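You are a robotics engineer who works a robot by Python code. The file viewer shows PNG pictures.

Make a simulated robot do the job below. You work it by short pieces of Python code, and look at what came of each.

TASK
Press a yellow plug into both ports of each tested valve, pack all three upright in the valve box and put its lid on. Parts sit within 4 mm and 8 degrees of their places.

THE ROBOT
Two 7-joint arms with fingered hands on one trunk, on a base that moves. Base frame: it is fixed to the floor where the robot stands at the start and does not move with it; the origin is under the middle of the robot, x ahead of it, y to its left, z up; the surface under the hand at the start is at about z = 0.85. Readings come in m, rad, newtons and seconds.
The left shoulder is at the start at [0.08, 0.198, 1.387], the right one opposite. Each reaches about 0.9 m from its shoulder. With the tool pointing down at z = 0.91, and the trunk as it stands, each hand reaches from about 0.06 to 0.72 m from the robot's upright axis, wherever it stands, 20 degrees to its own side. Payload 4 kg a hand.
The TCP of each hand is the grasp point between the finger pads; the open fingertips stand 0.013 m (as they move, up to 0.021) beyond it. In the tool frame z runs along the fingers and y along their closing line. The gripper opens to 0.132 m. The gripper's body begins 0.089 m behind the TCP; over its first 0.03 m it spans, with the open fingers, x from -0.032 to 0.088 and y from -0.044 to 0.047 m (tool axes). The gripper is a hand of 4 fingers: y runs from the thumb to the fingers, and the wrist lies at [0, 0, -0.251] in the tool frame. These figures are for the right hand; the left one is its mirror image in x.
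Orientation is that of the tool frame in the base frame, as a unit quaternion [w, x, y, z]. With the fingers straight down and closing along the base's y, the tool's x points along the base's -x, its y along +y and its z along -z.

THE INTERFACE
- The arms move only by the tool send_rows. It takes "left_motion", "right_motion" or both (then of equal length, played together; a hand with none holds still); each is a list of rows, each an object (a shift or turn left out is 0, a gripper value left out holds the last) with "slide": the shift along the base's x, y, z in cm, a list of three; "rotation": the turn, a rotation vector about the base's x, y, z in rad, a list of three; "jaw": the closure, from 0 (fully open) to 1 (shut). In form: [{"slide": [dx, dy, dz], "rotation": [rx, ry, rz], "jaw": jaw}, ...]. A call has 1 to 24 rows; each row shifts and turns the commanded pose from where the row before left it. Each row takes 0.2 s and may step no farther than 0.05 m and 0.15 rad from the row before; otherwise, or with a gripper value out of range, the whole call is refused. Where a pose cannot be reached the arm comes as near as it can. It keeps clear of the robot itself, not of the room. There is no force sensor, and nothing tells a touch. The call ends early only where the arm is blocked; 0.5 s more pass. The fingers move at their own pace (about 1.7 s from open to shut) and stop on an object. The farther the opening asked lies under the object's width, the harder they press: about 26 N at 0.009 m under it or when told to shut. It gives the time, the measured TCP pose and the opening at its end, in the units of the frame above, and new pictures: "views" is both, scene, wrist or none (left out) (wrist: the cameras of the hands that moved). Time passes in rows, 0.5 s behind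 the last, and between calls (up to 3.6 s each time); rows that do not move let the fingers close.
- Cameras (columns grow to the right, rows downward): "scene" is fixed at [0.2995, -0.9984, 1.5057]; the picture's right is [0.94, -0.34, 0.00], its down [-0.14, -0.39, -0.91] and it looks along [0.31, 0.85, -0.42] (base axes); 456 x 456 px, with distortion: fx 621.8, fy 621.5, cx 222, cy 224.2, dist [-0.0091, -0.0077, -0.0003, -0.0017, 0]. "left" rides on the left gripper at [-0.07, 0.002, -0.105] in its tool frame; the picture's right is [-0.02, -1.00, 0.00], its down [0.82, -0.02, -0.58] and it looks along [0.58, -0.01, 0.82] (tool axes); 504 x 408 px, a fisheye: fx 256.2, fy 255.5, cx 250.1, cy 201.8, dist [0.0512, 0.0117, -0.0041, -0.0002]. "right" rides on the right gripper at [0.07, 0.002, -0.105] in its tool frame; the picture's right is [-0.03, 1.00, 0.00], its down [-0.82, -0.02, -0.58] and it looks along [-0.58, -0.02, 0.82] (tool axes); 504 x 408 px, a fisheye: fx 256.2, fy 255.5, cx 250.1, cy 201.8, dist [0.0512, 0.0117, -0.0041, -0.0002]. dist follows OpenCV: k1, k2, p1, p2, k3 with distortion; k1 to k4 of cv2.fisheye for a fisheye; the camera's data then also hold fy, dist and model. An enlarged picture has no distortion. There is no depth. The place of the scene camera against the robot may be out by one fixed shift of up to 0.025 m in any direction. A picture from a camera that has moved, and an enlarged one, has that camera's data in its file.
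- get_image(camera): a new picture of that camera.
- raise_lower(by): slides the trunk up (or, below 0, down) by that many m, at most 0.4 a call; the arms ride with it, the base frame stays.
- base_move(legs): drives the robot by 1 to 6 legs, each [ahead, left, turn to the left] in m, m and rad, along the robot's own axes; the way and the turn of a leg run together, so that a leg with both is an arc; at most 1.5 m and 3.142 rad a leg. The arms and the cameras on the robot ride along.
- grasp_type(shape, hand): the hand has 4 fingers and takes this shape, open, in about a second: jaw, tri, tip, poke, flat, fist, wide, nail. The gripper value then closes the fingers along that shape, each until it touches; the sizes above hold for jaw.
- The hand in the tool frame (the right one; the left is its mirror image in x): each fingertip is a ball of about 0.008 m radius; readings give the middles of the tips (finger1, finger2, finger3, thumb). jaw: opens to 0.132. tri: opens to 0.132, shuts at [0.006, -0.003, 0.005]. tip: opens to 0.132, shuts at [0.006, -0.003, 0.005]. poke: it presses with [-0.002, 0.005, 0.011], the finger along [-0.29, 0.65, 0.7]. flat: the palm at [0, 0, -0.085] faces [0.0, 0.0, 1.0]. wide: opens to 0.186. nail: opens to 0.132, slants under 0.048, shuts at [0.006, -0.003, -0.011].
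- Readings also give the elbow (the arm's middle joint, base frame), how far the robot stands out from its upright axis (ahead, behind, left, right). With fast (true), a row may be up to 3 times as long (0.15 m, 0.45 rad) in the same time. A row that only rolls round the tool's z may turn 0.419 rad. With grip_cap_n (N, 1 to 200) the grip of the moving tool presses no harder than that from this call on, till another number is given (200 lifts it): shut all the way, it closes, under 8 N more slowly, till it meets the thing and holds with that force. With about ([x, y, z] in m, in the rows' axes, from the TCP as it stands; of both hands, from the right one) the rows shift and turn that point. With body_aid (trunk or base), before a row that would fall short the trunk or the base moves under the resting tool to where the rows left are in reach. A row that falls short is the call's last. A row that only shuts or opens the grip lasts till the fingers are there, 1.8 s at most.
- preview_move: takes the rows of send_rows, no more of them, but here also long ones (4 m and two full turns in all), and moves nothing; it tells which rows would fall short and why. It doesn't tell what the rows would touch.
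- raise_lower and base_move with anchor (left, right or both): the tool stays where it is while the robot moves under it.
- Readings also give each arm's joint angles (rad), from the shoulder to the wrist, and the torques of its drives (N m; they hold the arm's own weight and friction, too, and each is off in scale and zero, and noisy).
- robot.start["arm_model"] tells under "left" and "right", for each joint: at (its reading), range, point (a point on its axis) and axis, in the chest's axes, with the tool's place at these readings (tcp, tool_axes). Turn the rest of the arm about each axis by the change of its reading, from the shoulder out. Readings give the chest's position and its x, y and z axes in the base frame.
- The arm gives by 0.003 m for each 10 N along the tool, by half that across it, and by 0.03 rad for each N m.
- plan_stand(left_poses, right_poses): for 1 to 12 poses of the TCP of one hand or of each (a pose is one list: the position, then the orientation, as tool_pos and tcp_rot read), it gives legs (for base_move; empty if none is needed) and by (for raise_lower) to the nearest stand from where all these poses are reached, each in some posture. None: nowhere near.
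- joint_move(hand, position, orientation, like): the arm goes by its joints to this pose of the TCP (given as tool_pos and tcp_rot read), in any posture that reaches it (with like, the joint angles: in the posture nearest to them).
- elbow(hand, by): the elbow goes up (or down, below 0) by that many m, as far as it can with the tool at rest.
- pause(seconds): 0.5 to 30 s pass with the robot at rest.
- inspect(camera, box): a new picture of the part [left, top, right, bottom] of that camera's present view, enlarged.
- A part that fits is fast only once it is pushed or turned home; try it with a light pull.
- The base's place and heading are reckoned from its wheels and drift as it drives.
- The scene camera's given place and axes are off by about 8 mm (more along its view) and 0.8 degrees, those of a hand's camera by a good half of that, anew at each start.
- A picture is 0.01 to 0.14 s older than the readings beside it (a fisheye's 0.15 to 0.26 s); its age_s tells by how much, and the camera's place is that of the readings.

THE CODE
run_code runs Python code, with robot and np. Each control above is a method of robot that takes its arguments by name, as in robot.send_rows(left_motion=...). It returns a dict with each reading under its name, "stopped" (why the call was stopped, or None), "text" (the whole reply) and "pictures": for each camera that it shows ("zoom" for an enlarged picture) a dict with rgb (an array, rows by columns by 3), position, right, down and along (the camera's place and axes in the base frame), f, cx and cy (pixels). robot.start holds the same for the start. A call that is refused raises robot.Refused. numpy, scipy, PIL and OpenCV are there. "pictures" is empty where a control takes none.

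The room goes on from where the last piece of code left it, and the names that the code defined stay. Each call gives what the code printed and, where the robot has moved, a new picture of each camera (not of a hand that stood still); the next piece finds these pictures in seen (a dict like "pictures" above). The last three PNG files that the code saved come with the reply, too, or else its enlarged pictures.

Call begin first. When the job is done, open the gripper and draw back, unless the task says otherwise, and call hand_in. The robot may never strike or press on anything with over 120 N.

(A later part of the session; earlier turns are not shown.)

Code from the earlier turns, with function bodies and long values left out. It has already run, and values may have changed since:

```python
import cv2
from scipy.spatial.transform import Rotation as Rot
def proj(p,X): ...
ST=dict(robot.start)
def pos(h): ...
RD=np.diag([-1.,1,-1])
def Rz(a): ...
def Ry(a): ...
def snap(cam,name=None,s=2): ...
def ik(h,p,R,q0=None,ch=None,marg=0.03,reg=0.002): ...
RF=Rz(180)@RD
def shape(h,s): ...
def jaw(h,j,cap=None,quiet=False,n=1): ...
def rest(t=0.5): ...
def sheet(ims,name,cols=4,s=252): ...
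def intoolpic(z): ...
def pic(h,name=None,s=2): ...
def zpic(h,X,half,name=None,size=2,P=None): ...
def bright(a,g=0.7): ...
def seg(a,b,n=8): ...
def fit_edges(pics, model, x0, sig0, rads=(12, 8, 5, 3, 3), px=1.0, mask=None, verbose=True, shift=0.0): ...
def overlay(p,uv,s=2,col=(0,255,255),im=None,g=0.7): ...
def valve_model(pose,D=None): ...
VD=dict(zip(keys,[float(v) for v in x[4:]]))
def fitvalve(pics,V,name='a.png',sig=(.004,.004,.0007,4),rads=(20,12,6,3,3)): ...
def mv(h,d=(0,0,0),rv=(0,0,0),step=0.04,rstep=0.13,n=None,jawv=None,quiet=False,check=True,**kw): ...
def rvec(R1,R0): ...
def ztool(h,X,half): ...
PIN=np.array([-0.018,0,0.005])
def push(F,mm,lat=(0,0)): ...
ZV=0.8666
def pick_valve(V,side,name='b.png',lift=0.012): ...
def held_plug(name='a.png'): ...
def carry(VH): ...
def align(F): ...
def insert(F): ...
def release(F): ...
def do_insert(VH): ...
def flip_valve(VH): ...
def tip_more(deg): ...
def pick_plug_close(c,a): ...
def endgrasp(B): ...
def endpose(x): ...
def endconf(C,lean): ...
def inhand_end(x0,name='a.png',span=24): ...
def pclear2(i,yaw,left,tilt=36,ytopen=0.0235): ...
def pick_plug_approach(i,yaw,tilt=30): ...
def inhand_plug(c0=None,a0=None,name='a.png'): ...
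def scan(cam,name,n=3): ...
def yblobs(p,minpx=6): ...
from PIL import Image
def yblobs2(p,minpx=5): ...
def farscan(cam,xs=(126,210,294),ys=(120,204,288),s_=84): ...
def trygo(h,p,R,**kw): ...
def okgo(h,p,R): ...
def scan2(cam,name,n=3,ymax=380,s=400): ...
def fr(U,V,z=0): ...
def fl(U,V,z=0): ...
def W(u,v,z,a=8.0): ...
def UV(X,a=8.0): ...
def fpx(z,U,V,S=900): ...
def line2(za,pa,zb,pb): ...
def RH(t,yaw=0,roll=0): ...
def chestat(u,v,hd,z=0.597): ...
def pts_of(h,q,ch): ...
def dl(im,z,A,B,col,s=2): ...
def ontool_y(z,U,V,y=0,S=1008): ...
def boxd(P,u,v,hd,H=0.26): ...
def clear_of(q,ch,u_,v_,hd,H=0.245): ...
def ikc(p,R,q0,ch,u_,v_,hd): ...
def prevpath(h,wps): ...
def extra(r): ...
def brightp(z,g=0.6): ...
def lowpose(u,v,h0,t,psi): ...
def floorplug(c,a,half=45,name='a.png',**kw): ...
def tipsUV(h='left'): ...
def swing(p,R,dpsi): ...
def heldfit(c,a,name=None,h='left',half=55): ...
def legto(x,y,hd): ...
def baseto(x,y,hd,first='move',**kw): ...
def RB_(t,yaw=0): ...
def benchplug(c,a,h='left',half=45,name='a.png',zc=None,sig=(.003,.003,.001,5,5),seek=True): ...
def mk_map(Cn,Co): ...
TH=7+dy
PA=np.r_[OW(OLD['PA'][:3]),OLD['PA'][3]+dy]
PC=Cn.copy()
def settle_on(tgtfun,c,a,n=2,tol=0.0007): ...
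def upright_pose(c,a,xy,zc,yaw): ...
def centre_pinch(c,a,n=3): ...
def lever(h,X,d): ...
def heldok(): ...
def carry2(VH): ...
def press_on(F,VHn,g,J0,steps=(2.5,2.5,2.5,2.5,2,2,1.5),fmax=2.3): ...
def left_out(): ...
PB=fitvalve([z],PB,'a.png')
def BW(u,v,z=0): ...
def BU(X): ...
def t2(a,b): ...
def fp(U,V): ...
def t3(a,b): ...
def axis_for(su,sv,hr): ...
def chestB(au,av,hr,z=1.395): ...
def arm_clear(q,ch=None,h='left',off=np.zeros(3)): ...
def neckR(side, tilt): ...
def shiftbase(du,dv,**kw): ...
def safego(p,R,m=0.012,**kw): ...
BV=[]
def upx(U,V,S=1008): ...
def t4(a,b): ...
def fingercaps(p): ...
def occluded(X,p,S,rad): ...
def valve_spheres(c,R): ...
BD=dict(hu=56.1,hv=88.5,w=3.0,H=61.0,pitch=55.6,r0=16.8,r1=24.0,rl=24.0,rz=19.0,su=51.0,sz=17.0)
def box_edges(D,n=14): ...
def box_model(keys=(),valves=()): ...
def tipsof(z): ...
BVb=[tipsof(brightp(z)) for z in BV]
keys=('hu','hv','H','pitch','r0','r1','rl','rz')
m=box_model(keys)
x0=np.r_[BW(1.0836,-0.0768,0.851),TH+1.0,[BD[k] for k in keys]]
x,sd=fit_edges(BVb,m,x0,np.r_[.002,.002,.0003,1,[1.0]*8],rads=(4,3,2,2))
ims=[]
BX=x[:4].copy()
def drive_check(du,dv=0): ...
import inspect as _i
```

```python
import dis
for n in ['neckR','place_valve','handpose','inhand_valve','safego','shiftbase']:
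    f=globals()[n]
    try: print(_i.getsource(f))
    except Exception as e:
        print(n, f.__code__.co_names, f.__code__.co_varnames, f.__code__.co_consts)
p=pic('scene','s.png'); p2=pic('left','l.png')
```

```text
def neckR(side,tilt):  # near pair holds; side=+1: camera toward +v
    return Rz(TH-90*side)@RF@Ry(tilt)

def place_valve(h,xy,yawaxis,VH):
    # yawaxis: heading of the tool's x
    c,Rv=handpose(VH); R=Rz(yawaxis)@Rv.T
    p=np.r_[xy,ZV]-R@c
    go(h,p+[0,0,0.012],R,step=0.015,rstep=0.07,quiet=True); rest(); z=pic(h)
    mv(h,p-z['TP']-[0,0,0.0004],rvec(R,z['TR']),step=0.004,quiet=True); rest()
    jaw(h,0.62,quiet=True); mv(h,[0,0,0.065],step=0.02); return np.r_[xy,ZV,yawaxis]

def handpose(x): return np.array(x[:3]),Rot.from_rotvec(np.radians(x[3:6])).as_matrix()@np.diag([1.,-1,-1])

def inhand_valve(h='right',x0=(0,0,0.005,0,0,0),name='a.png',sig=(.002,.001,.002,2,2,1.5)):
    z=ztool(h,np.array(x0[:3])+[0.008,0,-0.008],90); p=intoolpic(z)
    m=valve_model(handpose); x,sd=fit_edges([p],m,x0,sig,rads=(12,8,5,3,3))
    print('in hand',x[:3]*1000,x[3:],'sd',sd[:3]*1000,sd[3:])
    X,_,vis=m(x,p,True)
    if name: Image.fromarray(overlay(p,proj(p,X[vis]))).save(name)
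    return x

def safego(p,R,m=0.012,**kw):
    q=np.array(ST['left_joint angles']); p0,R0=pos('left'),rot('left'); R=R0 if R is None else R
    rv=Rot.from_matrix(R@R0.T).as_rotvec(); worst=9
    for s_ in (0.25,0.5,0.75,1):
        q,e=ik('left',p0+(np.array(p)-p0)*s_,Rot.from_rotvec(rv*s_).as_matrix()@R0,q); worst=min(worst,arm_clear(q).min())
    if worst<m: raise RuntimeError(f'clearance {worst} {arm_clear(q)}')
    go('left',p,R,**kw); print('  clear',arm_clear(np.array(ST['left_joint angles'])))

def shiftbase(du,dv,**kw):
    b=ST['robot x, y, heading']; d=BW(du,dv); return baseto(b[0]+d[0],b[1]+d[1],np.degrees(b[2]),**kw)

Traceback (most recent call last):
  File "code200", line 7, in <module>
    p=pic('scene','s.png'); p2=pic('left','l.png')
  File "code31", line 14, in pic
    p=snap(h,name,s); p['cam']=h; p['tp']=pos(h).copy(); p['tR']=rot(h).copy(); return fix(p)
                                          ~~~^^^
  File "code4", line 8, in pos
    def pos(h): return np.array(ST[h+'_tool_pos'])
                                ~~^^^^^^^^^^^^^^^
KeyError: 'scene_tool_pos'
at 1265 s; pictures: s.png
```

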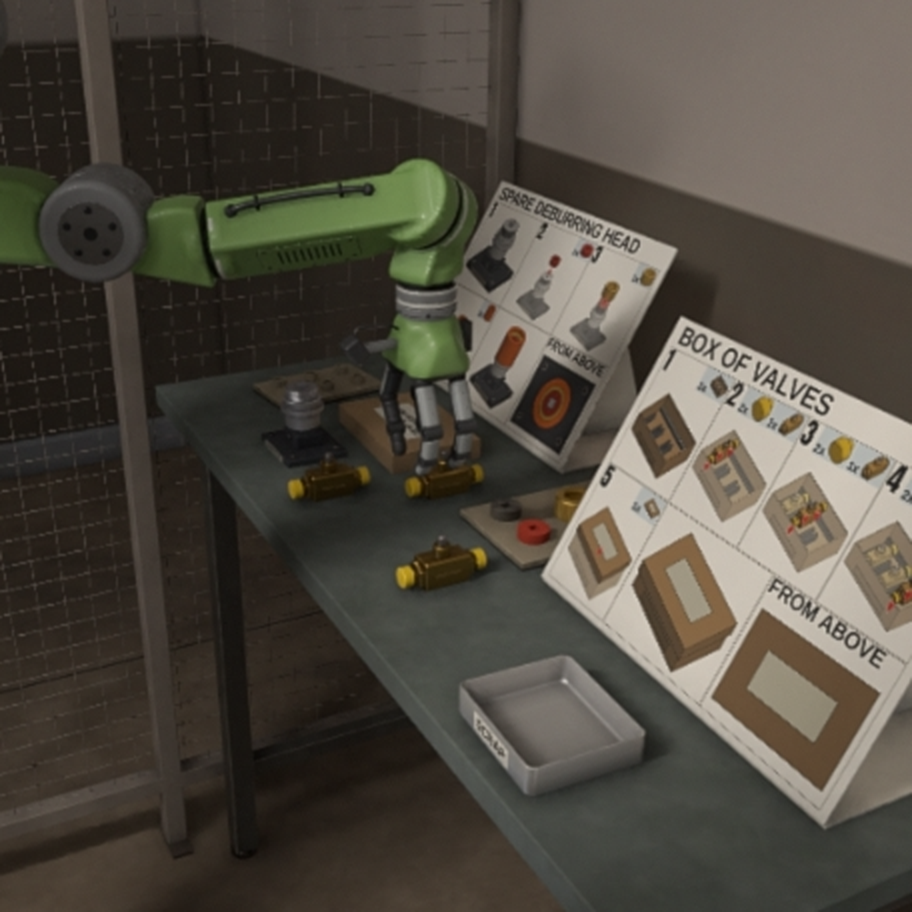

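```python
r=robot.inspect(camera='scene',box=[265,150,456,420]); Image.fromarray(cv2.resize(r['pictures']['zoom']['rgb'],None,fx=2,fy=2,interpolation=cv2.INTER_CUBIC)).save('a.png')
p2=pic('left','l.png')
```

```text
at 1265 s; pictures: a.png, l.png
```

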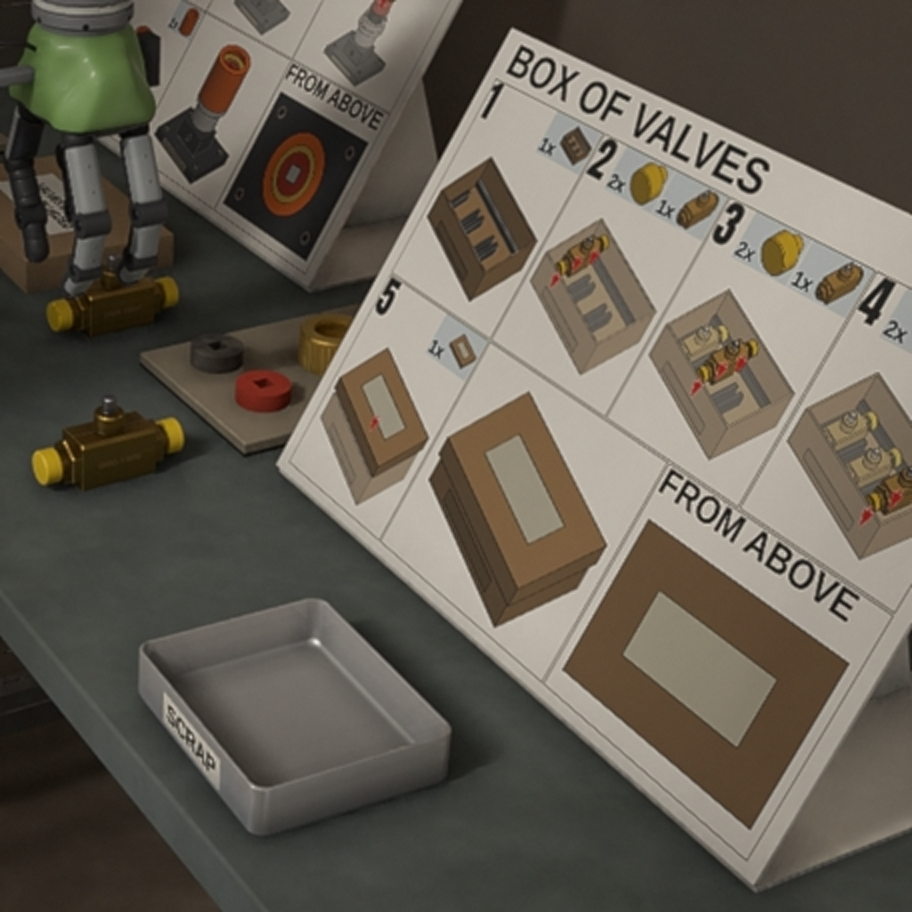

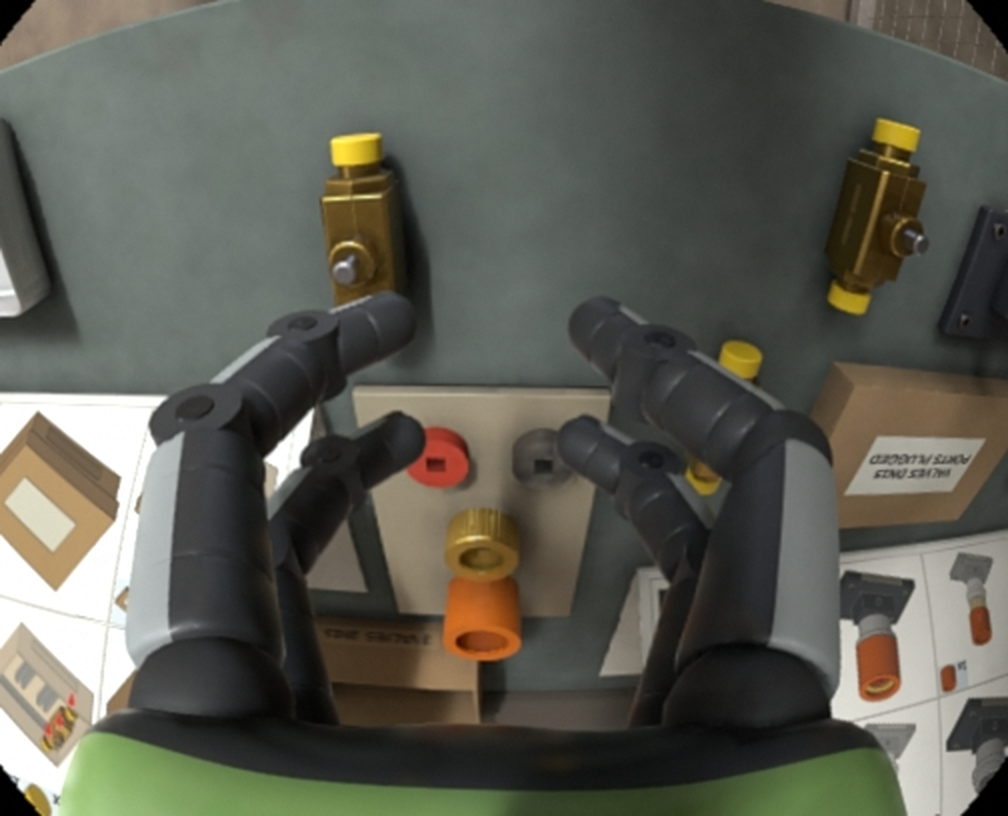

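```python
ims=[]
for s in ['tri','tip']:
    shape('left',s)
    for j in (0.6,0.8,0.87):
        jaw('left',j,n=2)
    ims.append(pic('left')['rgb'])
shape('left','jaw'); jaw('left',0.6)
Image.fromarray(np.hstack(ims)).resize((1512,612)).save('a.png')
```

```text
tri 0.1229 [[-0.0186, 0.0726, 0.0059], [0.0182, 0.0725, 0.0058], [0.0177, -0.0724, 0.0066], [-0.0174, -0.073, 0.0045]]
jaw 0.6 0.0529 [[-0.0179, 0.0339, 0.0055], [0.0177, 0.0348, 0.0051], [0.0184, -0.0345, 0.0043], [-0.0184, -0.0353, 0.0046]]
jaw 0.8 0.0257 [[-0.0176, 0.021, 0.0054], [0.0184, 0.0199, 0.0052], [0.0178, -0.0205, 0.0051], [-0.0186, -0.0212, 0.0047]]
jaw 0.87 0.0169 [[-0.0184, 0.0118, 0.0033], [0.0184, 0.0107, 0.0035], [0.0171, -0.0106, 0.0025], [-0.0185, -0.0129, 0.0041]]
tip 0.1232 [[-0.0184, 0.0728, 0.0053], [0.018, 0.0725, 0.0062], [0.0181, -0.0717, 0.0061], [-0.0178, -0.0732, 0.0069]]
jaw 0.6 0.0509 [[-0.0174, 0.0345, 0.005], [0.0182, 0.0342, 0.0052], [0.018, -0.0342, 0.0055], [-0.0179, -0.0333, 0.0058]]
jaw 0.8 0.0255 [[-0.0181, 0.0213, 0.0043], [0.0179, 0.0201, 0.005], [0.0175, -0.0204, 0.0045], [-0.0176, -0.0207, 0.0047]]
jaw 0.87 0.0171 [[-0.0181, 0.0169, 0.0055], [0.0176, 0.0159, 0.0052], [0.0181, -0.0152, 0.0052], [-0.0177, -0.0159, 0.0048]]
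jaw 0.1213 [[-0.0182, 0.0734, 0.0057], [0.018, 0.0731, 0.005], [0.0175, -0.0732, 0.0062], [-0.0183, -0.0732, 0.0047]]
jaw 0.6 0.0526 [[-0.0177, 0.0345, 0.005], [0.0187, 0.0327, 0.0047], [0.0183, -0.0344, 0.0046], [-0.019, -0.034, 0.0048]]
at 1280 s; pictures: scene, left, a.png
```

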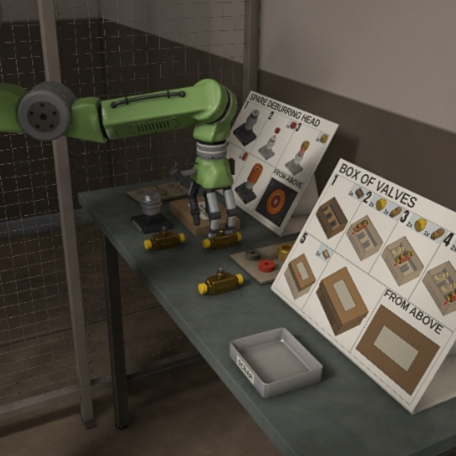

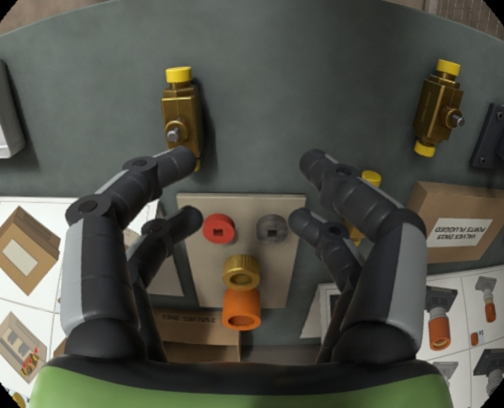

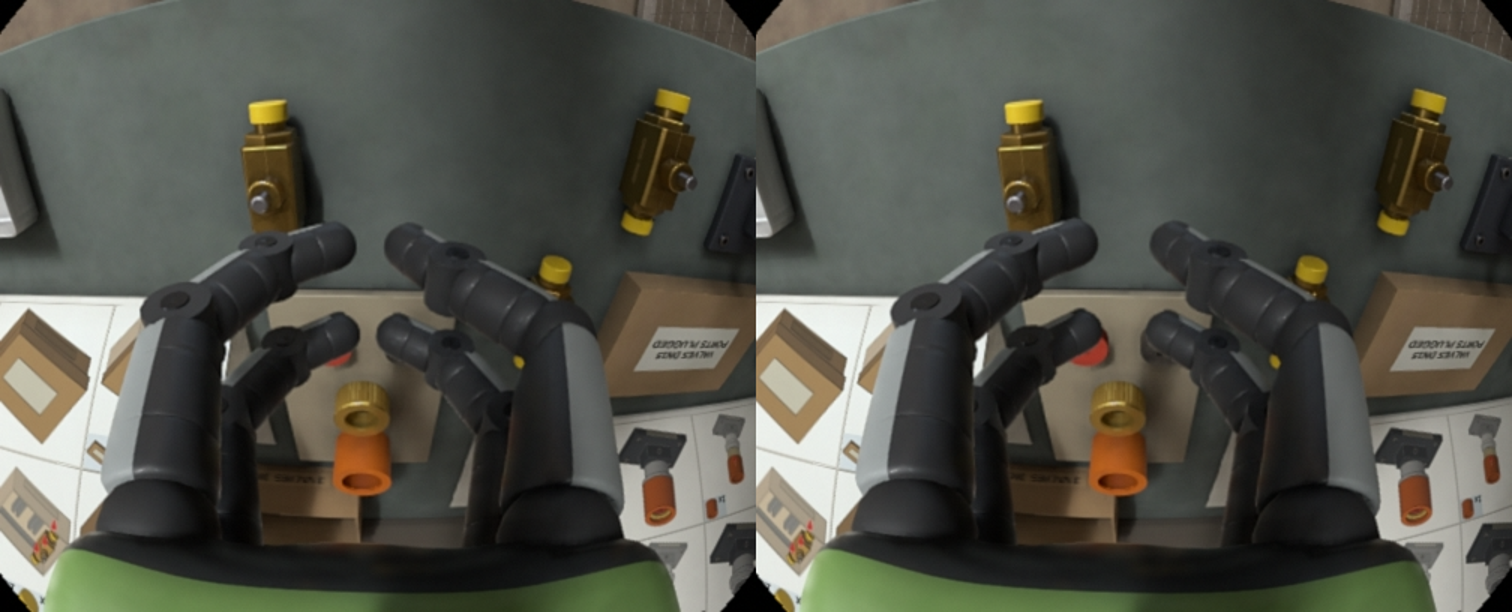

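```python
jaw('left',0.72)
Rn=neckR(1,0)
pt=np.array(PB[:3])+[0,0,0.075]-Rn@PIN
q,e=ik('left',pt,Rn,np.array(ST['left_joint angles'])); print(np.round(q,2),e, ST['left_joint angles'])
safego(pt+[0,0,0.02],Rn,step=0.03,rstep=0.14)
rest()
z=zpic('left',PB[:3],75); PB1=fitvalve([z],PB,rads=(30,20,10,5,3,3),sig=(.006,.006,.001,4))
print(BU(PB1[:3]))
```

```text
jaw 0.72 0.0353 [[-0.0176, 0.0264, 0.0049], [0.0183, 0.0261, 0.0051], [0.0171, -0.0257, 0.0055], [-0.0184, -0.0261, 0.0054]]
[ 0.08 -0.01  1.15  0.58  0.74 -2.14 -1.82] 3.370259900380327e-07 [0.236, -0.241, 1.518, 0.45, 0.74, -2.14, -0.408]
left pos [0.6906 0.057  0.9669] open 0.0361 J [ 0.07 -0.01  1.21  0.58  0.78 -2.21 -1.78] perr [ 0.   0.1 -0.7] rerr [ 0.06  0.25 -0.11]
  clear [0.436 0.354 0.215 0.129 0.198]
n 159 med px 0.38 shifts [0. 0.]
valve [  0.6864   0.0814   0.8667 190.5069] d [-1.1782  6.8189 -0.9884]
[ 0.6903 -0.0342  0.8667]
at 1285 s; pictures: scene, left, a.png
```

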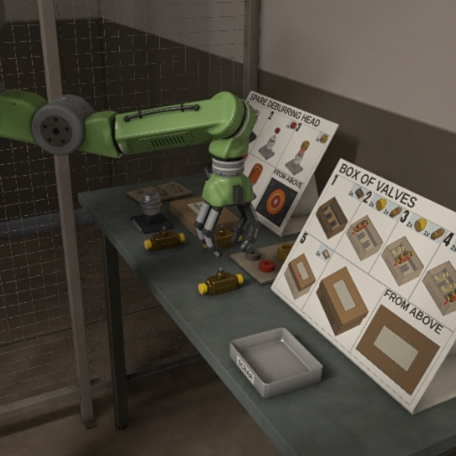

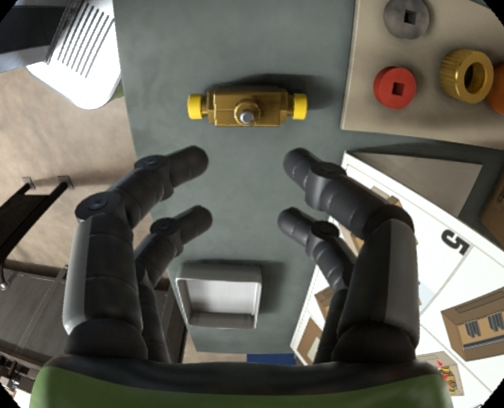

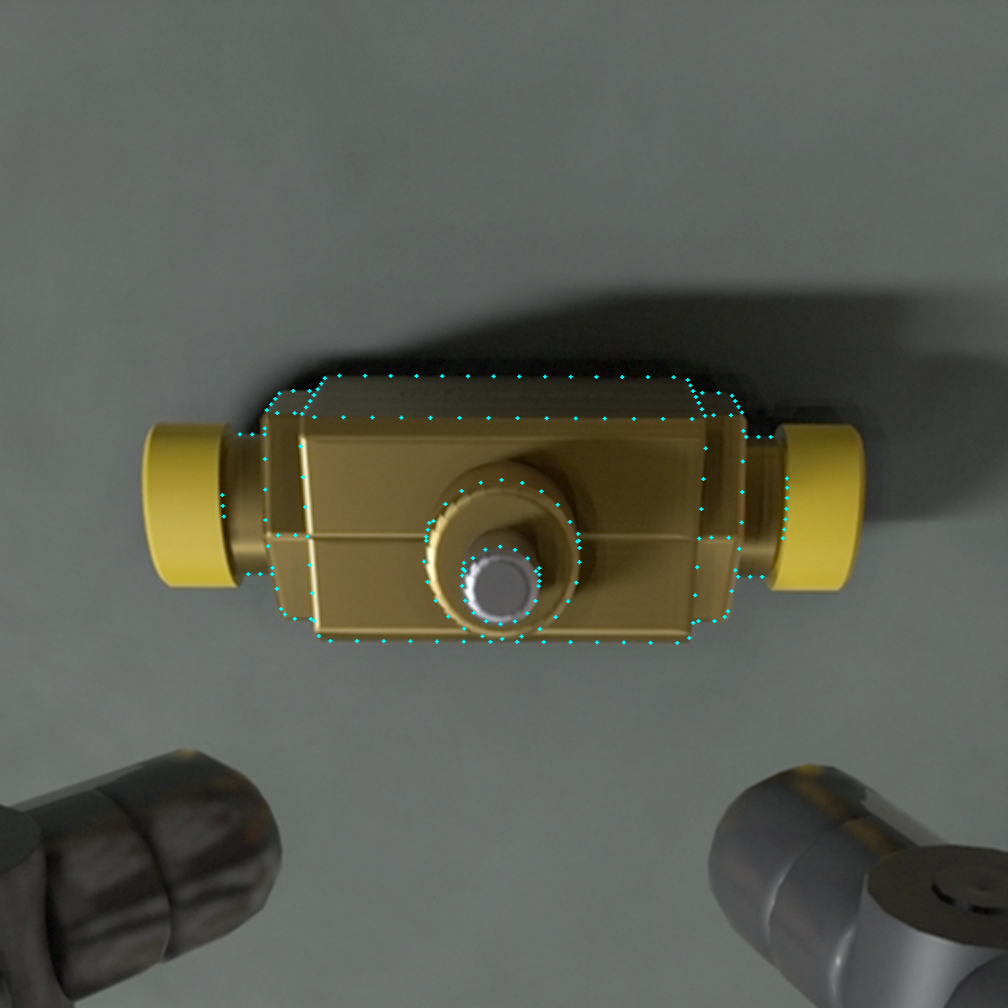

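```python
def toolto(pt,R,**kw):
    rest(); z=pic('left'); mv('left',pt-z['TP'],rvec(R,z['TR']),quiet=True,**kw); rest()
def szoom(X,half=22,name=None):
    u,v=proj(seen['scene'] if 'seen' in globals() and 'scene' in seen else snap('scene'),np.array([X]))[0]
    r=robot.inspect(camera='scene',box=[int(u-half),int(v-half),int(u+half),int(v+half)]); im=r['pictures']['zoom']['rgb']
    if name: Image.fromarray(cv2.resize(bright(im,0.7),None,fx=2,fy=2,interpolation=cv2.INTER_CUBIC)).save(name)
    return im
jaw('left',0.80,n=3)
Rn=Rz(PB1[3]-180-90)@RF
toolto(np.array(PB1[:3])+[0,0,0.042]-Rn@PIN,Rn,step=0.015)
z=zpic('left',np.array(PB1[:3])+[0,0,0.015],85); PB2=fitvalve([z],PB1,rads=(12,8,5,3,3),sig=(.002,.002,.0005,2))
print('neck in tool',z['TR'].T@(PB2[:3]+[0,0,0.0246]-z['TP'])*1000)
szoom(PB1[:3]+np.array([0,0,0.03]),38,'b.png');
```

```text
jaw 0.8 0.026 [[-0.0173, 0.0195, 0.0052], [0.0179, 0.0202, 0.0049], [0.0185, -0.0202, 0.0045], [-0.0172, -0.02, 0.0052]]
n 152 med px 0.38 shifts [0. 0.]
valve [  0.6865   0.0813   0.8669 190.4855] d [ 0.1239 -0.1264  0.2208]
neck in tool [-18.1613   0.3585  23.8294]
Traceback (most recent call last):
  File "code205", line 13, in <module>
    szoom(PB1[:3]+np.array([0,0,0.03]),38,'b.png');
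    ~~~~~^^^^^^^^^^^^^^^^^^^^^^^^^^^^^^^^^^^^^^^^^
  File "code205", line 4, in szoom
    u,v=proj(seen['scene'] if 'seen' in globals() and 'scene' in seen else snap('scene'),np.array([X]))[0]
    ^^^
TypeError: cannot unpack non-iterable numpy.float64 object
at 1288 s; pictures: scene, left, a.png
```

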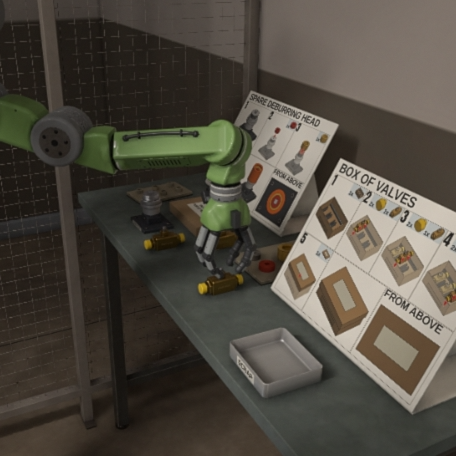

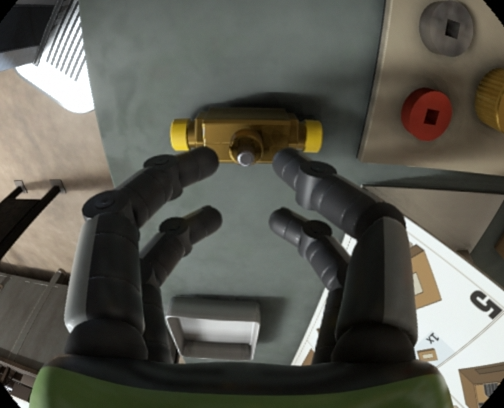

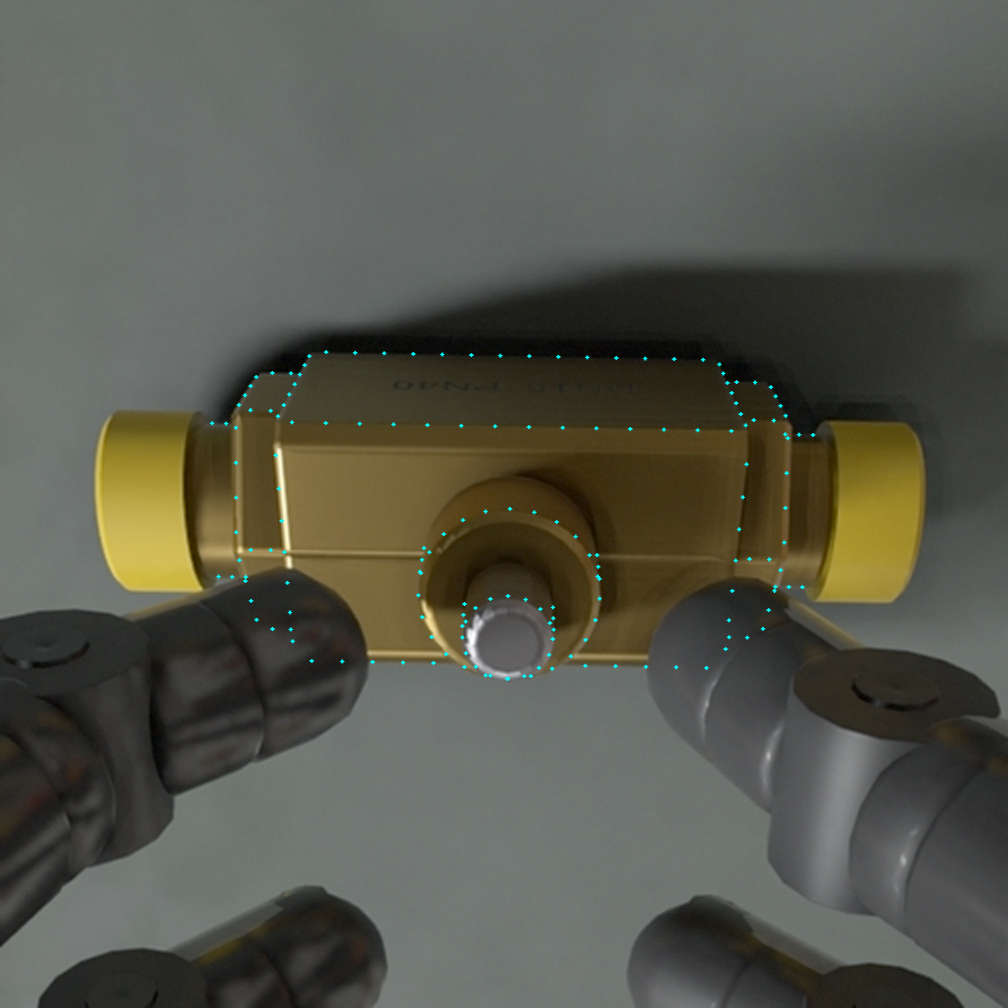

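```python
def szoom(X,half=22,name=None):
    u,v=np.ravel(proj(robot.start['pictures']['scene'],np.array([X])))
    r=robot.inspect(camera='scene',box=[int(u-half),int(v-half),int(u+half),int(v+half)]); im=r['pictures']['zoom']['rgb']
    if name: Image.fromarray(cv2.resize(bright(im,0.7),None,fx=2,fy=2,interpolation=cv2.INTER_CUBIC)).save(name)
    return im
toolto(np.array(PB2[:3])+[0,0,0.0243]-Rn@PIN,Rn,step=0.005)
z=zpic('left',np.array(PB2[:3])+[0,0,0.015],100); PB3=fitvalve([z],PB2,rads=(8,5,3,3),sig=(.002,.002,.0003,2),name=None)
print('neck in tool',z['TR'].T@(PB3[:3]+[0,0,0.0243]-z['TP'])*1000, ST['left_joint torques'])
jaw('left',1,cap=10,n=3)
z=zpic('left',np.array(PB2[:3])+[0,0,0.015],100); PB4=fitvalve([z],PB3,rads=(8,5,3,3),sig=(.002,.002,.0003,2))
print('neck in tool',z['TR'].T@(PB4[:3]+[0,0,0.0243]-z['TP'])*1000, ST['left_joint torques'])
szoom(PB1[:3]+np.array([0,0,0.03]),38,'b.png');
```

```text
n 147 med px 0.48 shifts [0. 0.]
valve [  0.6873   0.0807   0.8669 190.3589] d [ 0.7595 -0.5963  0.0713]
neck in tool [-19.0055   0.5862   4.8288] [-0.42, 8.22, 12.79, 6.77, -0.13, -0.24, 0.03]
jaw 1 0.0118 [[-0.0177, 0.0183, 0.0054], [0.0178, 0.0081, 0.0049], [0.0176, -0.011, 0.0052], [-0.018, -0.0166, 0.0054]]
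n 146 med px 0.47 shifts [0. 0.]
valve [  0.6873   0.0809   0.8673 190.4744] d [0.0321 0.2503 0.3444]
neck in tool [-18.8042   0.5677   5.2166] [-0.98, 8.0, 12.26, 7.28, 0.15, 0.04, 0.02]
at 1291 s; pictures: scene, left, a.png, b.png
```

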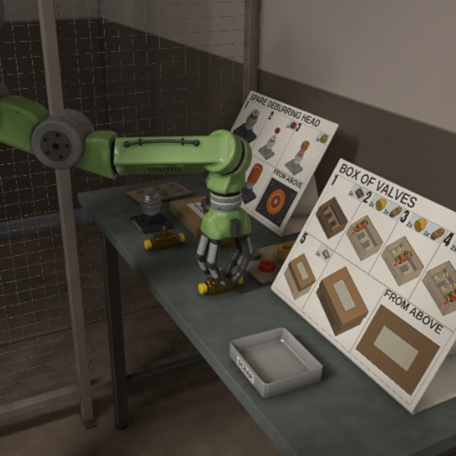

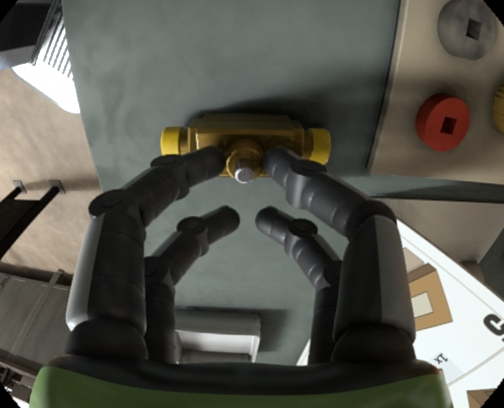

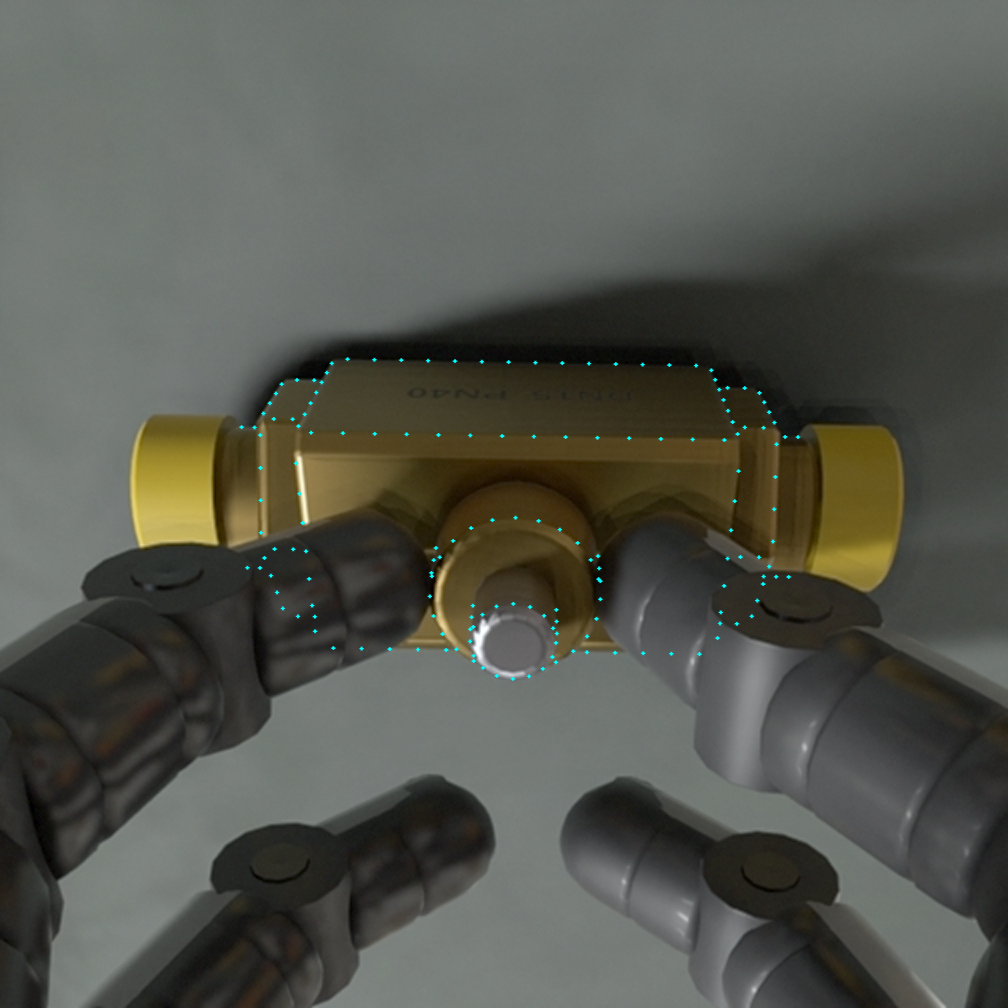

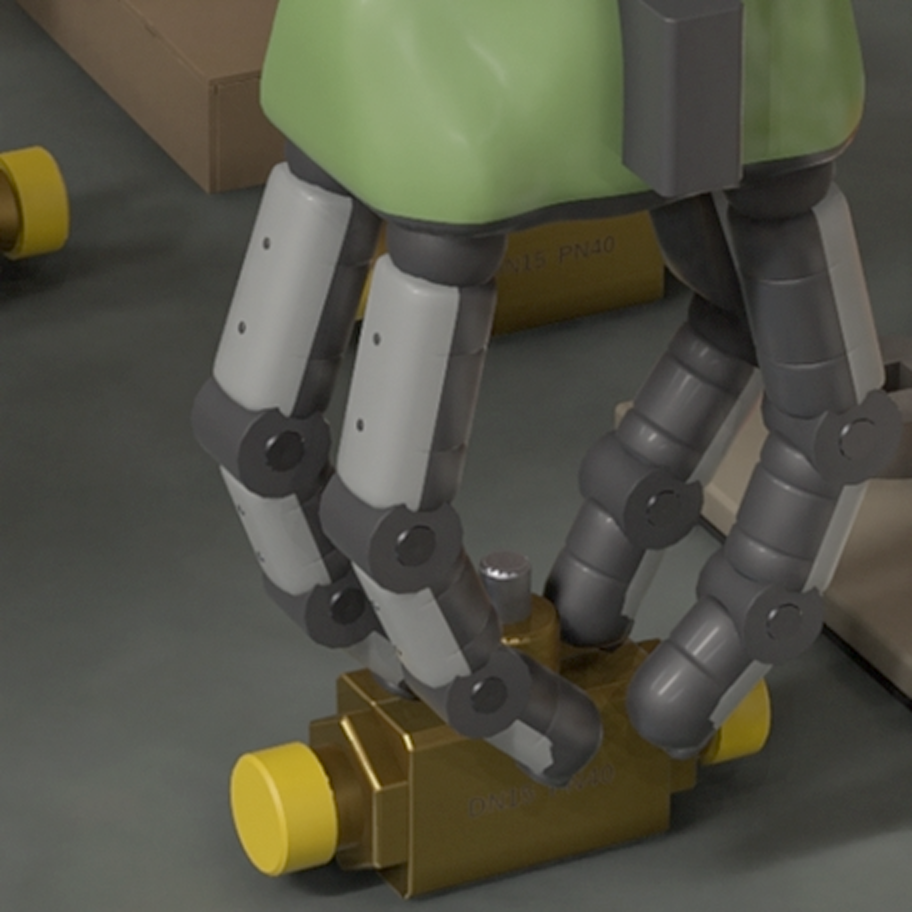

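```python
def neckfit(x0,name='a.png',half=100,sig=(.001,.001,.001,2,2,2)):
    z=ztool('left',np.array(x0[:3])+[0,0,-0.012],half); p=intoolpic(z)
    def pose(x): return np.array(x[:3]),Rot.from_rotvec(np.radians(x[3:6])).as_matrix()@RF@Rz(90)
    m0=valve_model(pose); p['tips']=[np.array(t) for t in ST['left_fingertips']]; p['TP']=np.zeros(3); p['TR']=np.eye(3); FC=fingercaps(p)
    def m(x,p,w):
        X,T,vis=m0(x,p,w)
        if w: vis=vis&~occluded(X,p,FC,0.0095)
        return X,T,vis
    x,sd=fit_edges([p],m,x0,sig,rads=(12,8,5,3,3),verbose=False); c,R=pose(x)
    print('valve in tool',np.round(x[:3]*1000,2),np.round(x[3:],1),'neck',np.round((c+R@[0,0,0.0243])*1000,2),'tips',np.round(np.array(ST['left_fingertips'])*1000,1).tolist())
    if name: X,_,vis=m(x,p,True); Image.fromarray(overlay(p,proj(p,X[vis]))).save(name)
    return x
N0=neckfit([-0.0188,0.0005,0.0293,0,0,0],None)
mv('left',[0,0,0.004],step=0.002); rest()
N1=neckfit(N0,None)
rest(4)
N2=neckfit(N1)
szoom(PB1[:3]+np.array([0,0,0.03]),38,'b.png');
```

```text
valve in tool [-18.98   0.66  29.38] [-0.4 -0.2  0. ] neck [-18.91   0.5    5.08] tips [[-17.7, 18.3, 5.4], [17.8, 8.1, 4.9], [17.6, -11.0, 5.2], [-18.0, -16.6, 5.4]]
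left pos [0.6899 0.0626 0.8955] open 0.0092 J [ 0.09 -0.01  1.03  0.61  0.67 -2.   -1.9 ]
valve in tool [-18.35   1.1   30.25] [-0.2 -0.4  0.1] neck [-18.16   1.01   5.95] tips [[-18.4, 16.4, 5.9], [17.5, 4.6, 3.7], [18.3, -7.1, 3.2], [-18.2, -13.8, 5.0]]
valve in tool [-18.22   1.13  30.45] [-0.2 -0.3  0.1] neck [-18.07   1.03   6.16] tips [[-18.4, 16.4, 5.9], [17.5, 4.6, 3.7], [18.3, -7.1, 3.2], [-18.2, -13.8, 5.0]]
at 1297 s; pictures: scene, left, a.png, b.png
```

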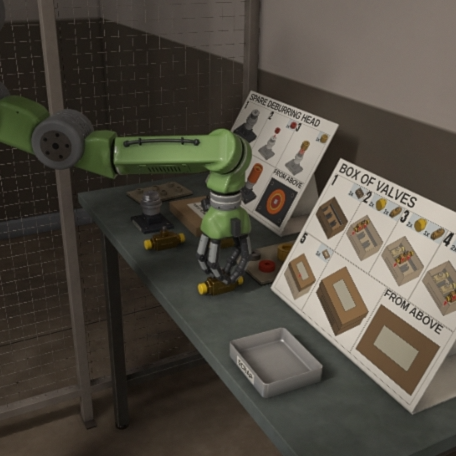

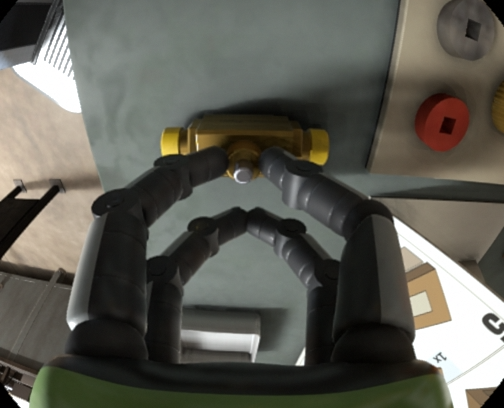

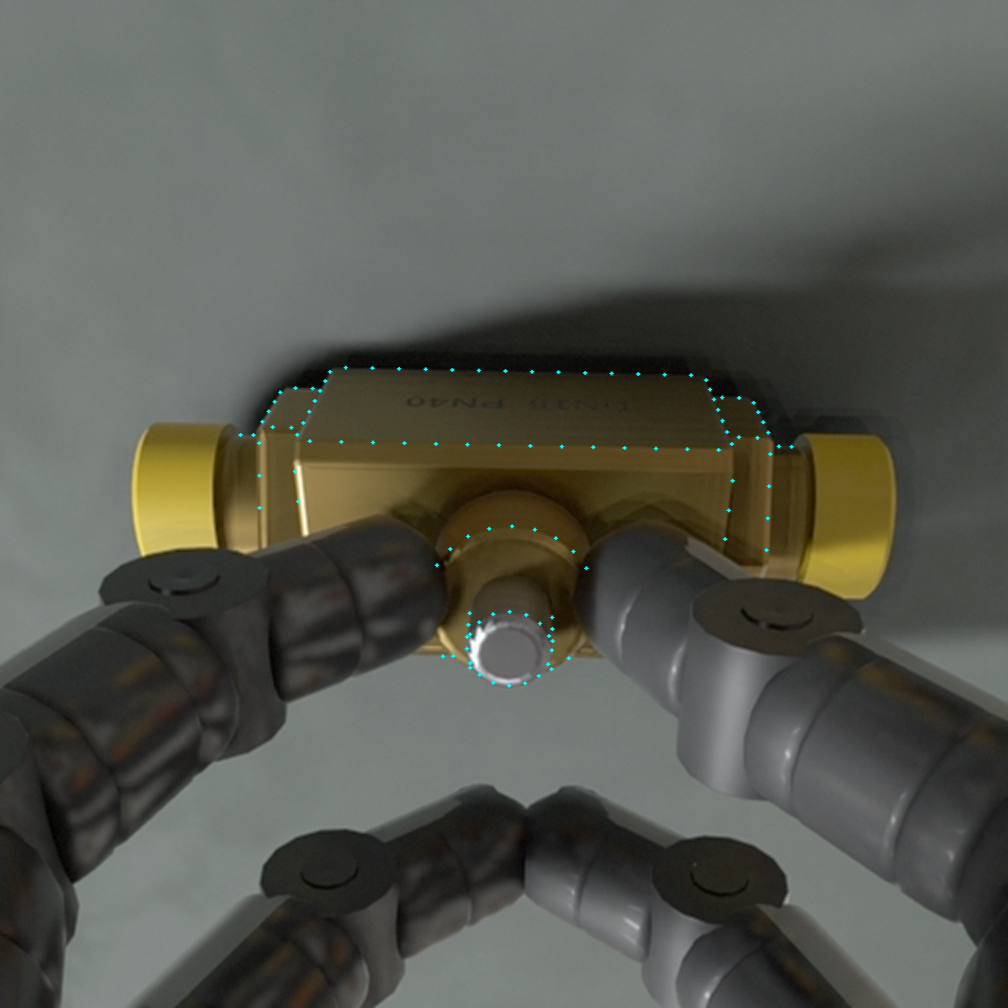

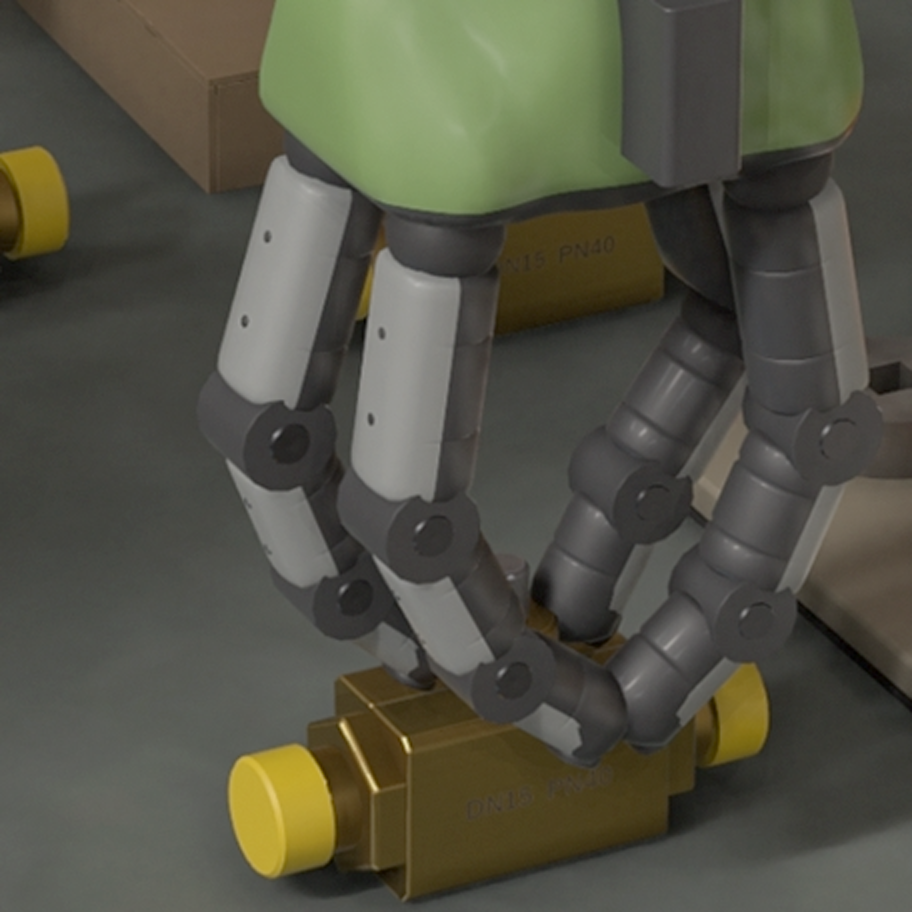

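```python
z=pic('left'); print(z['TP'],pos('left'),ST['left_joint torques'],ST['left_fingertips'],ST['left_opening'])
r=rest(); print(r['text'])
```

```text
[0.6907 0.0621 0.8967] [0.6903 0.0624 0.8958] [-0.85, 10.37, 15.54, 9.52, -0.1, -0.11, 0.01] [[-0.0184, 0.0164, 0.0059], [0.0175, 0.0046, 0.0037], [0.0183, -0.0071, 0.0032], [-0.0182, -0.0138, 0.005]] 0.0082
t: 1297.0
left_tool_pos: [0.6903, 0.0624, 0.8958]
left_tcp_rot: [0.003, 0.768, -0.64, 0.002]
left_opening: 0.0082
left_shape: jaw
left_fingertips: [[-0.0184, 0.0164, 0.0059], [0.0175, 0.0046, 0.0037], [0.0183, -0.0071, 0.0032], [-0.0182, -0.0138, 0.005]]
left_joint angles: [0.091, -0.009, 1.03, 0.614, 0.667, -1.995, -1.901]
left_joint torques: [-0.58, 10.33, 15.57, 9.53, -0.07, -0.12, 0.02]
left_elbow: [0.4063, 0.186, 1.1664]
right_tool_pos: [0.0738, -0.5764, 0.9881]
right_tcp_rot: [0.044, 0.81, 0.581, -0.059]
right_opening: 0.05
right_shape: jaw
right_fingertips: [[0.0172, 0.0338, 0.0055], [-0.018, 0.0328, 0.0067], [-0.0183, -0.0334, 0.005], [0.0176, -0.033, 0.0043]]
right_joint angles: [1.054, -0.154, 1.223, 0.817, 0.717, -2.176, -0.468]
right_joint torques: [0.59, 10.4, 18.05, 5.19, -0.16, 0.14, 0.11]
right_elbow: [0.0747, -0.2389, 1.1767]
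trunk travel left (down, up): [-0.801, 0.039]
robot x, y, heading: [0.0911, 0.1129, -0.492]
stands out: [0.607, 0.275, 0.317, 0.652]
chest position: [0.097, 0.1114, 1.391]
chest axes: [[0.8821, -0.4711, -0.0023], [0.4711, 0.8821, 0.0006], [0.0017, -0.0017, 1.0]]
at 1297 s; pictures: scene
```

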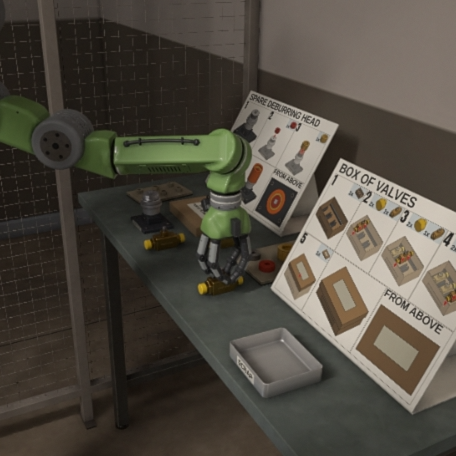

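```python
mv('left',[0,0,0.004],step=0.002); rest(); print(ST['left_joint torques'],pic('left')['TP'])
N3=neckfit(N2,None)
rest(4); print(ST['left_joint torques'],pic('left')['TP'])
N4=neckfit(N3)
szoom(PB1[:3]+np.array([0,0,0.03]),38,'b.png');
```

```text
left pos [0.6899 0.0619 0.9   ] open 0.0082 J [ 0.09 -0.01  1.04  0.62  0.67 -2.01 -1.89]
[-0.56, 10.3, 15.77, 9.61, -0.11, -0.17, 0.02] [0.6906 0.0626 0.9002]
valve in tool [-18.42   1.    30.7 ] [-0. -1.  0.] neck [-18.     0.99   6.4 ] tips [[-18.4, 16.4, 5.9], [17.5, 4.6, 3.7], [18.3, -7.1, 3.2], [-18.2, -13.8, 5.0]]
[-0.79, 10.5, 15.69, 9.59, -0.11, -0.14, 0.01] [0.6906 0.0626 0.9002]
valve in tool [-18.35   1.26  30.72] [-1.6 -1.  -0.1] neck [-17.91   0.6    6.43] tips [[-17.7, 15.4, 5.1], [17.5, 4.6, 3.7], [18.3, -7.1, 3.2], [-18.2, -13.8, 5.0]]
at 1302 s; pictures: scene, left, a.png, b.png
```

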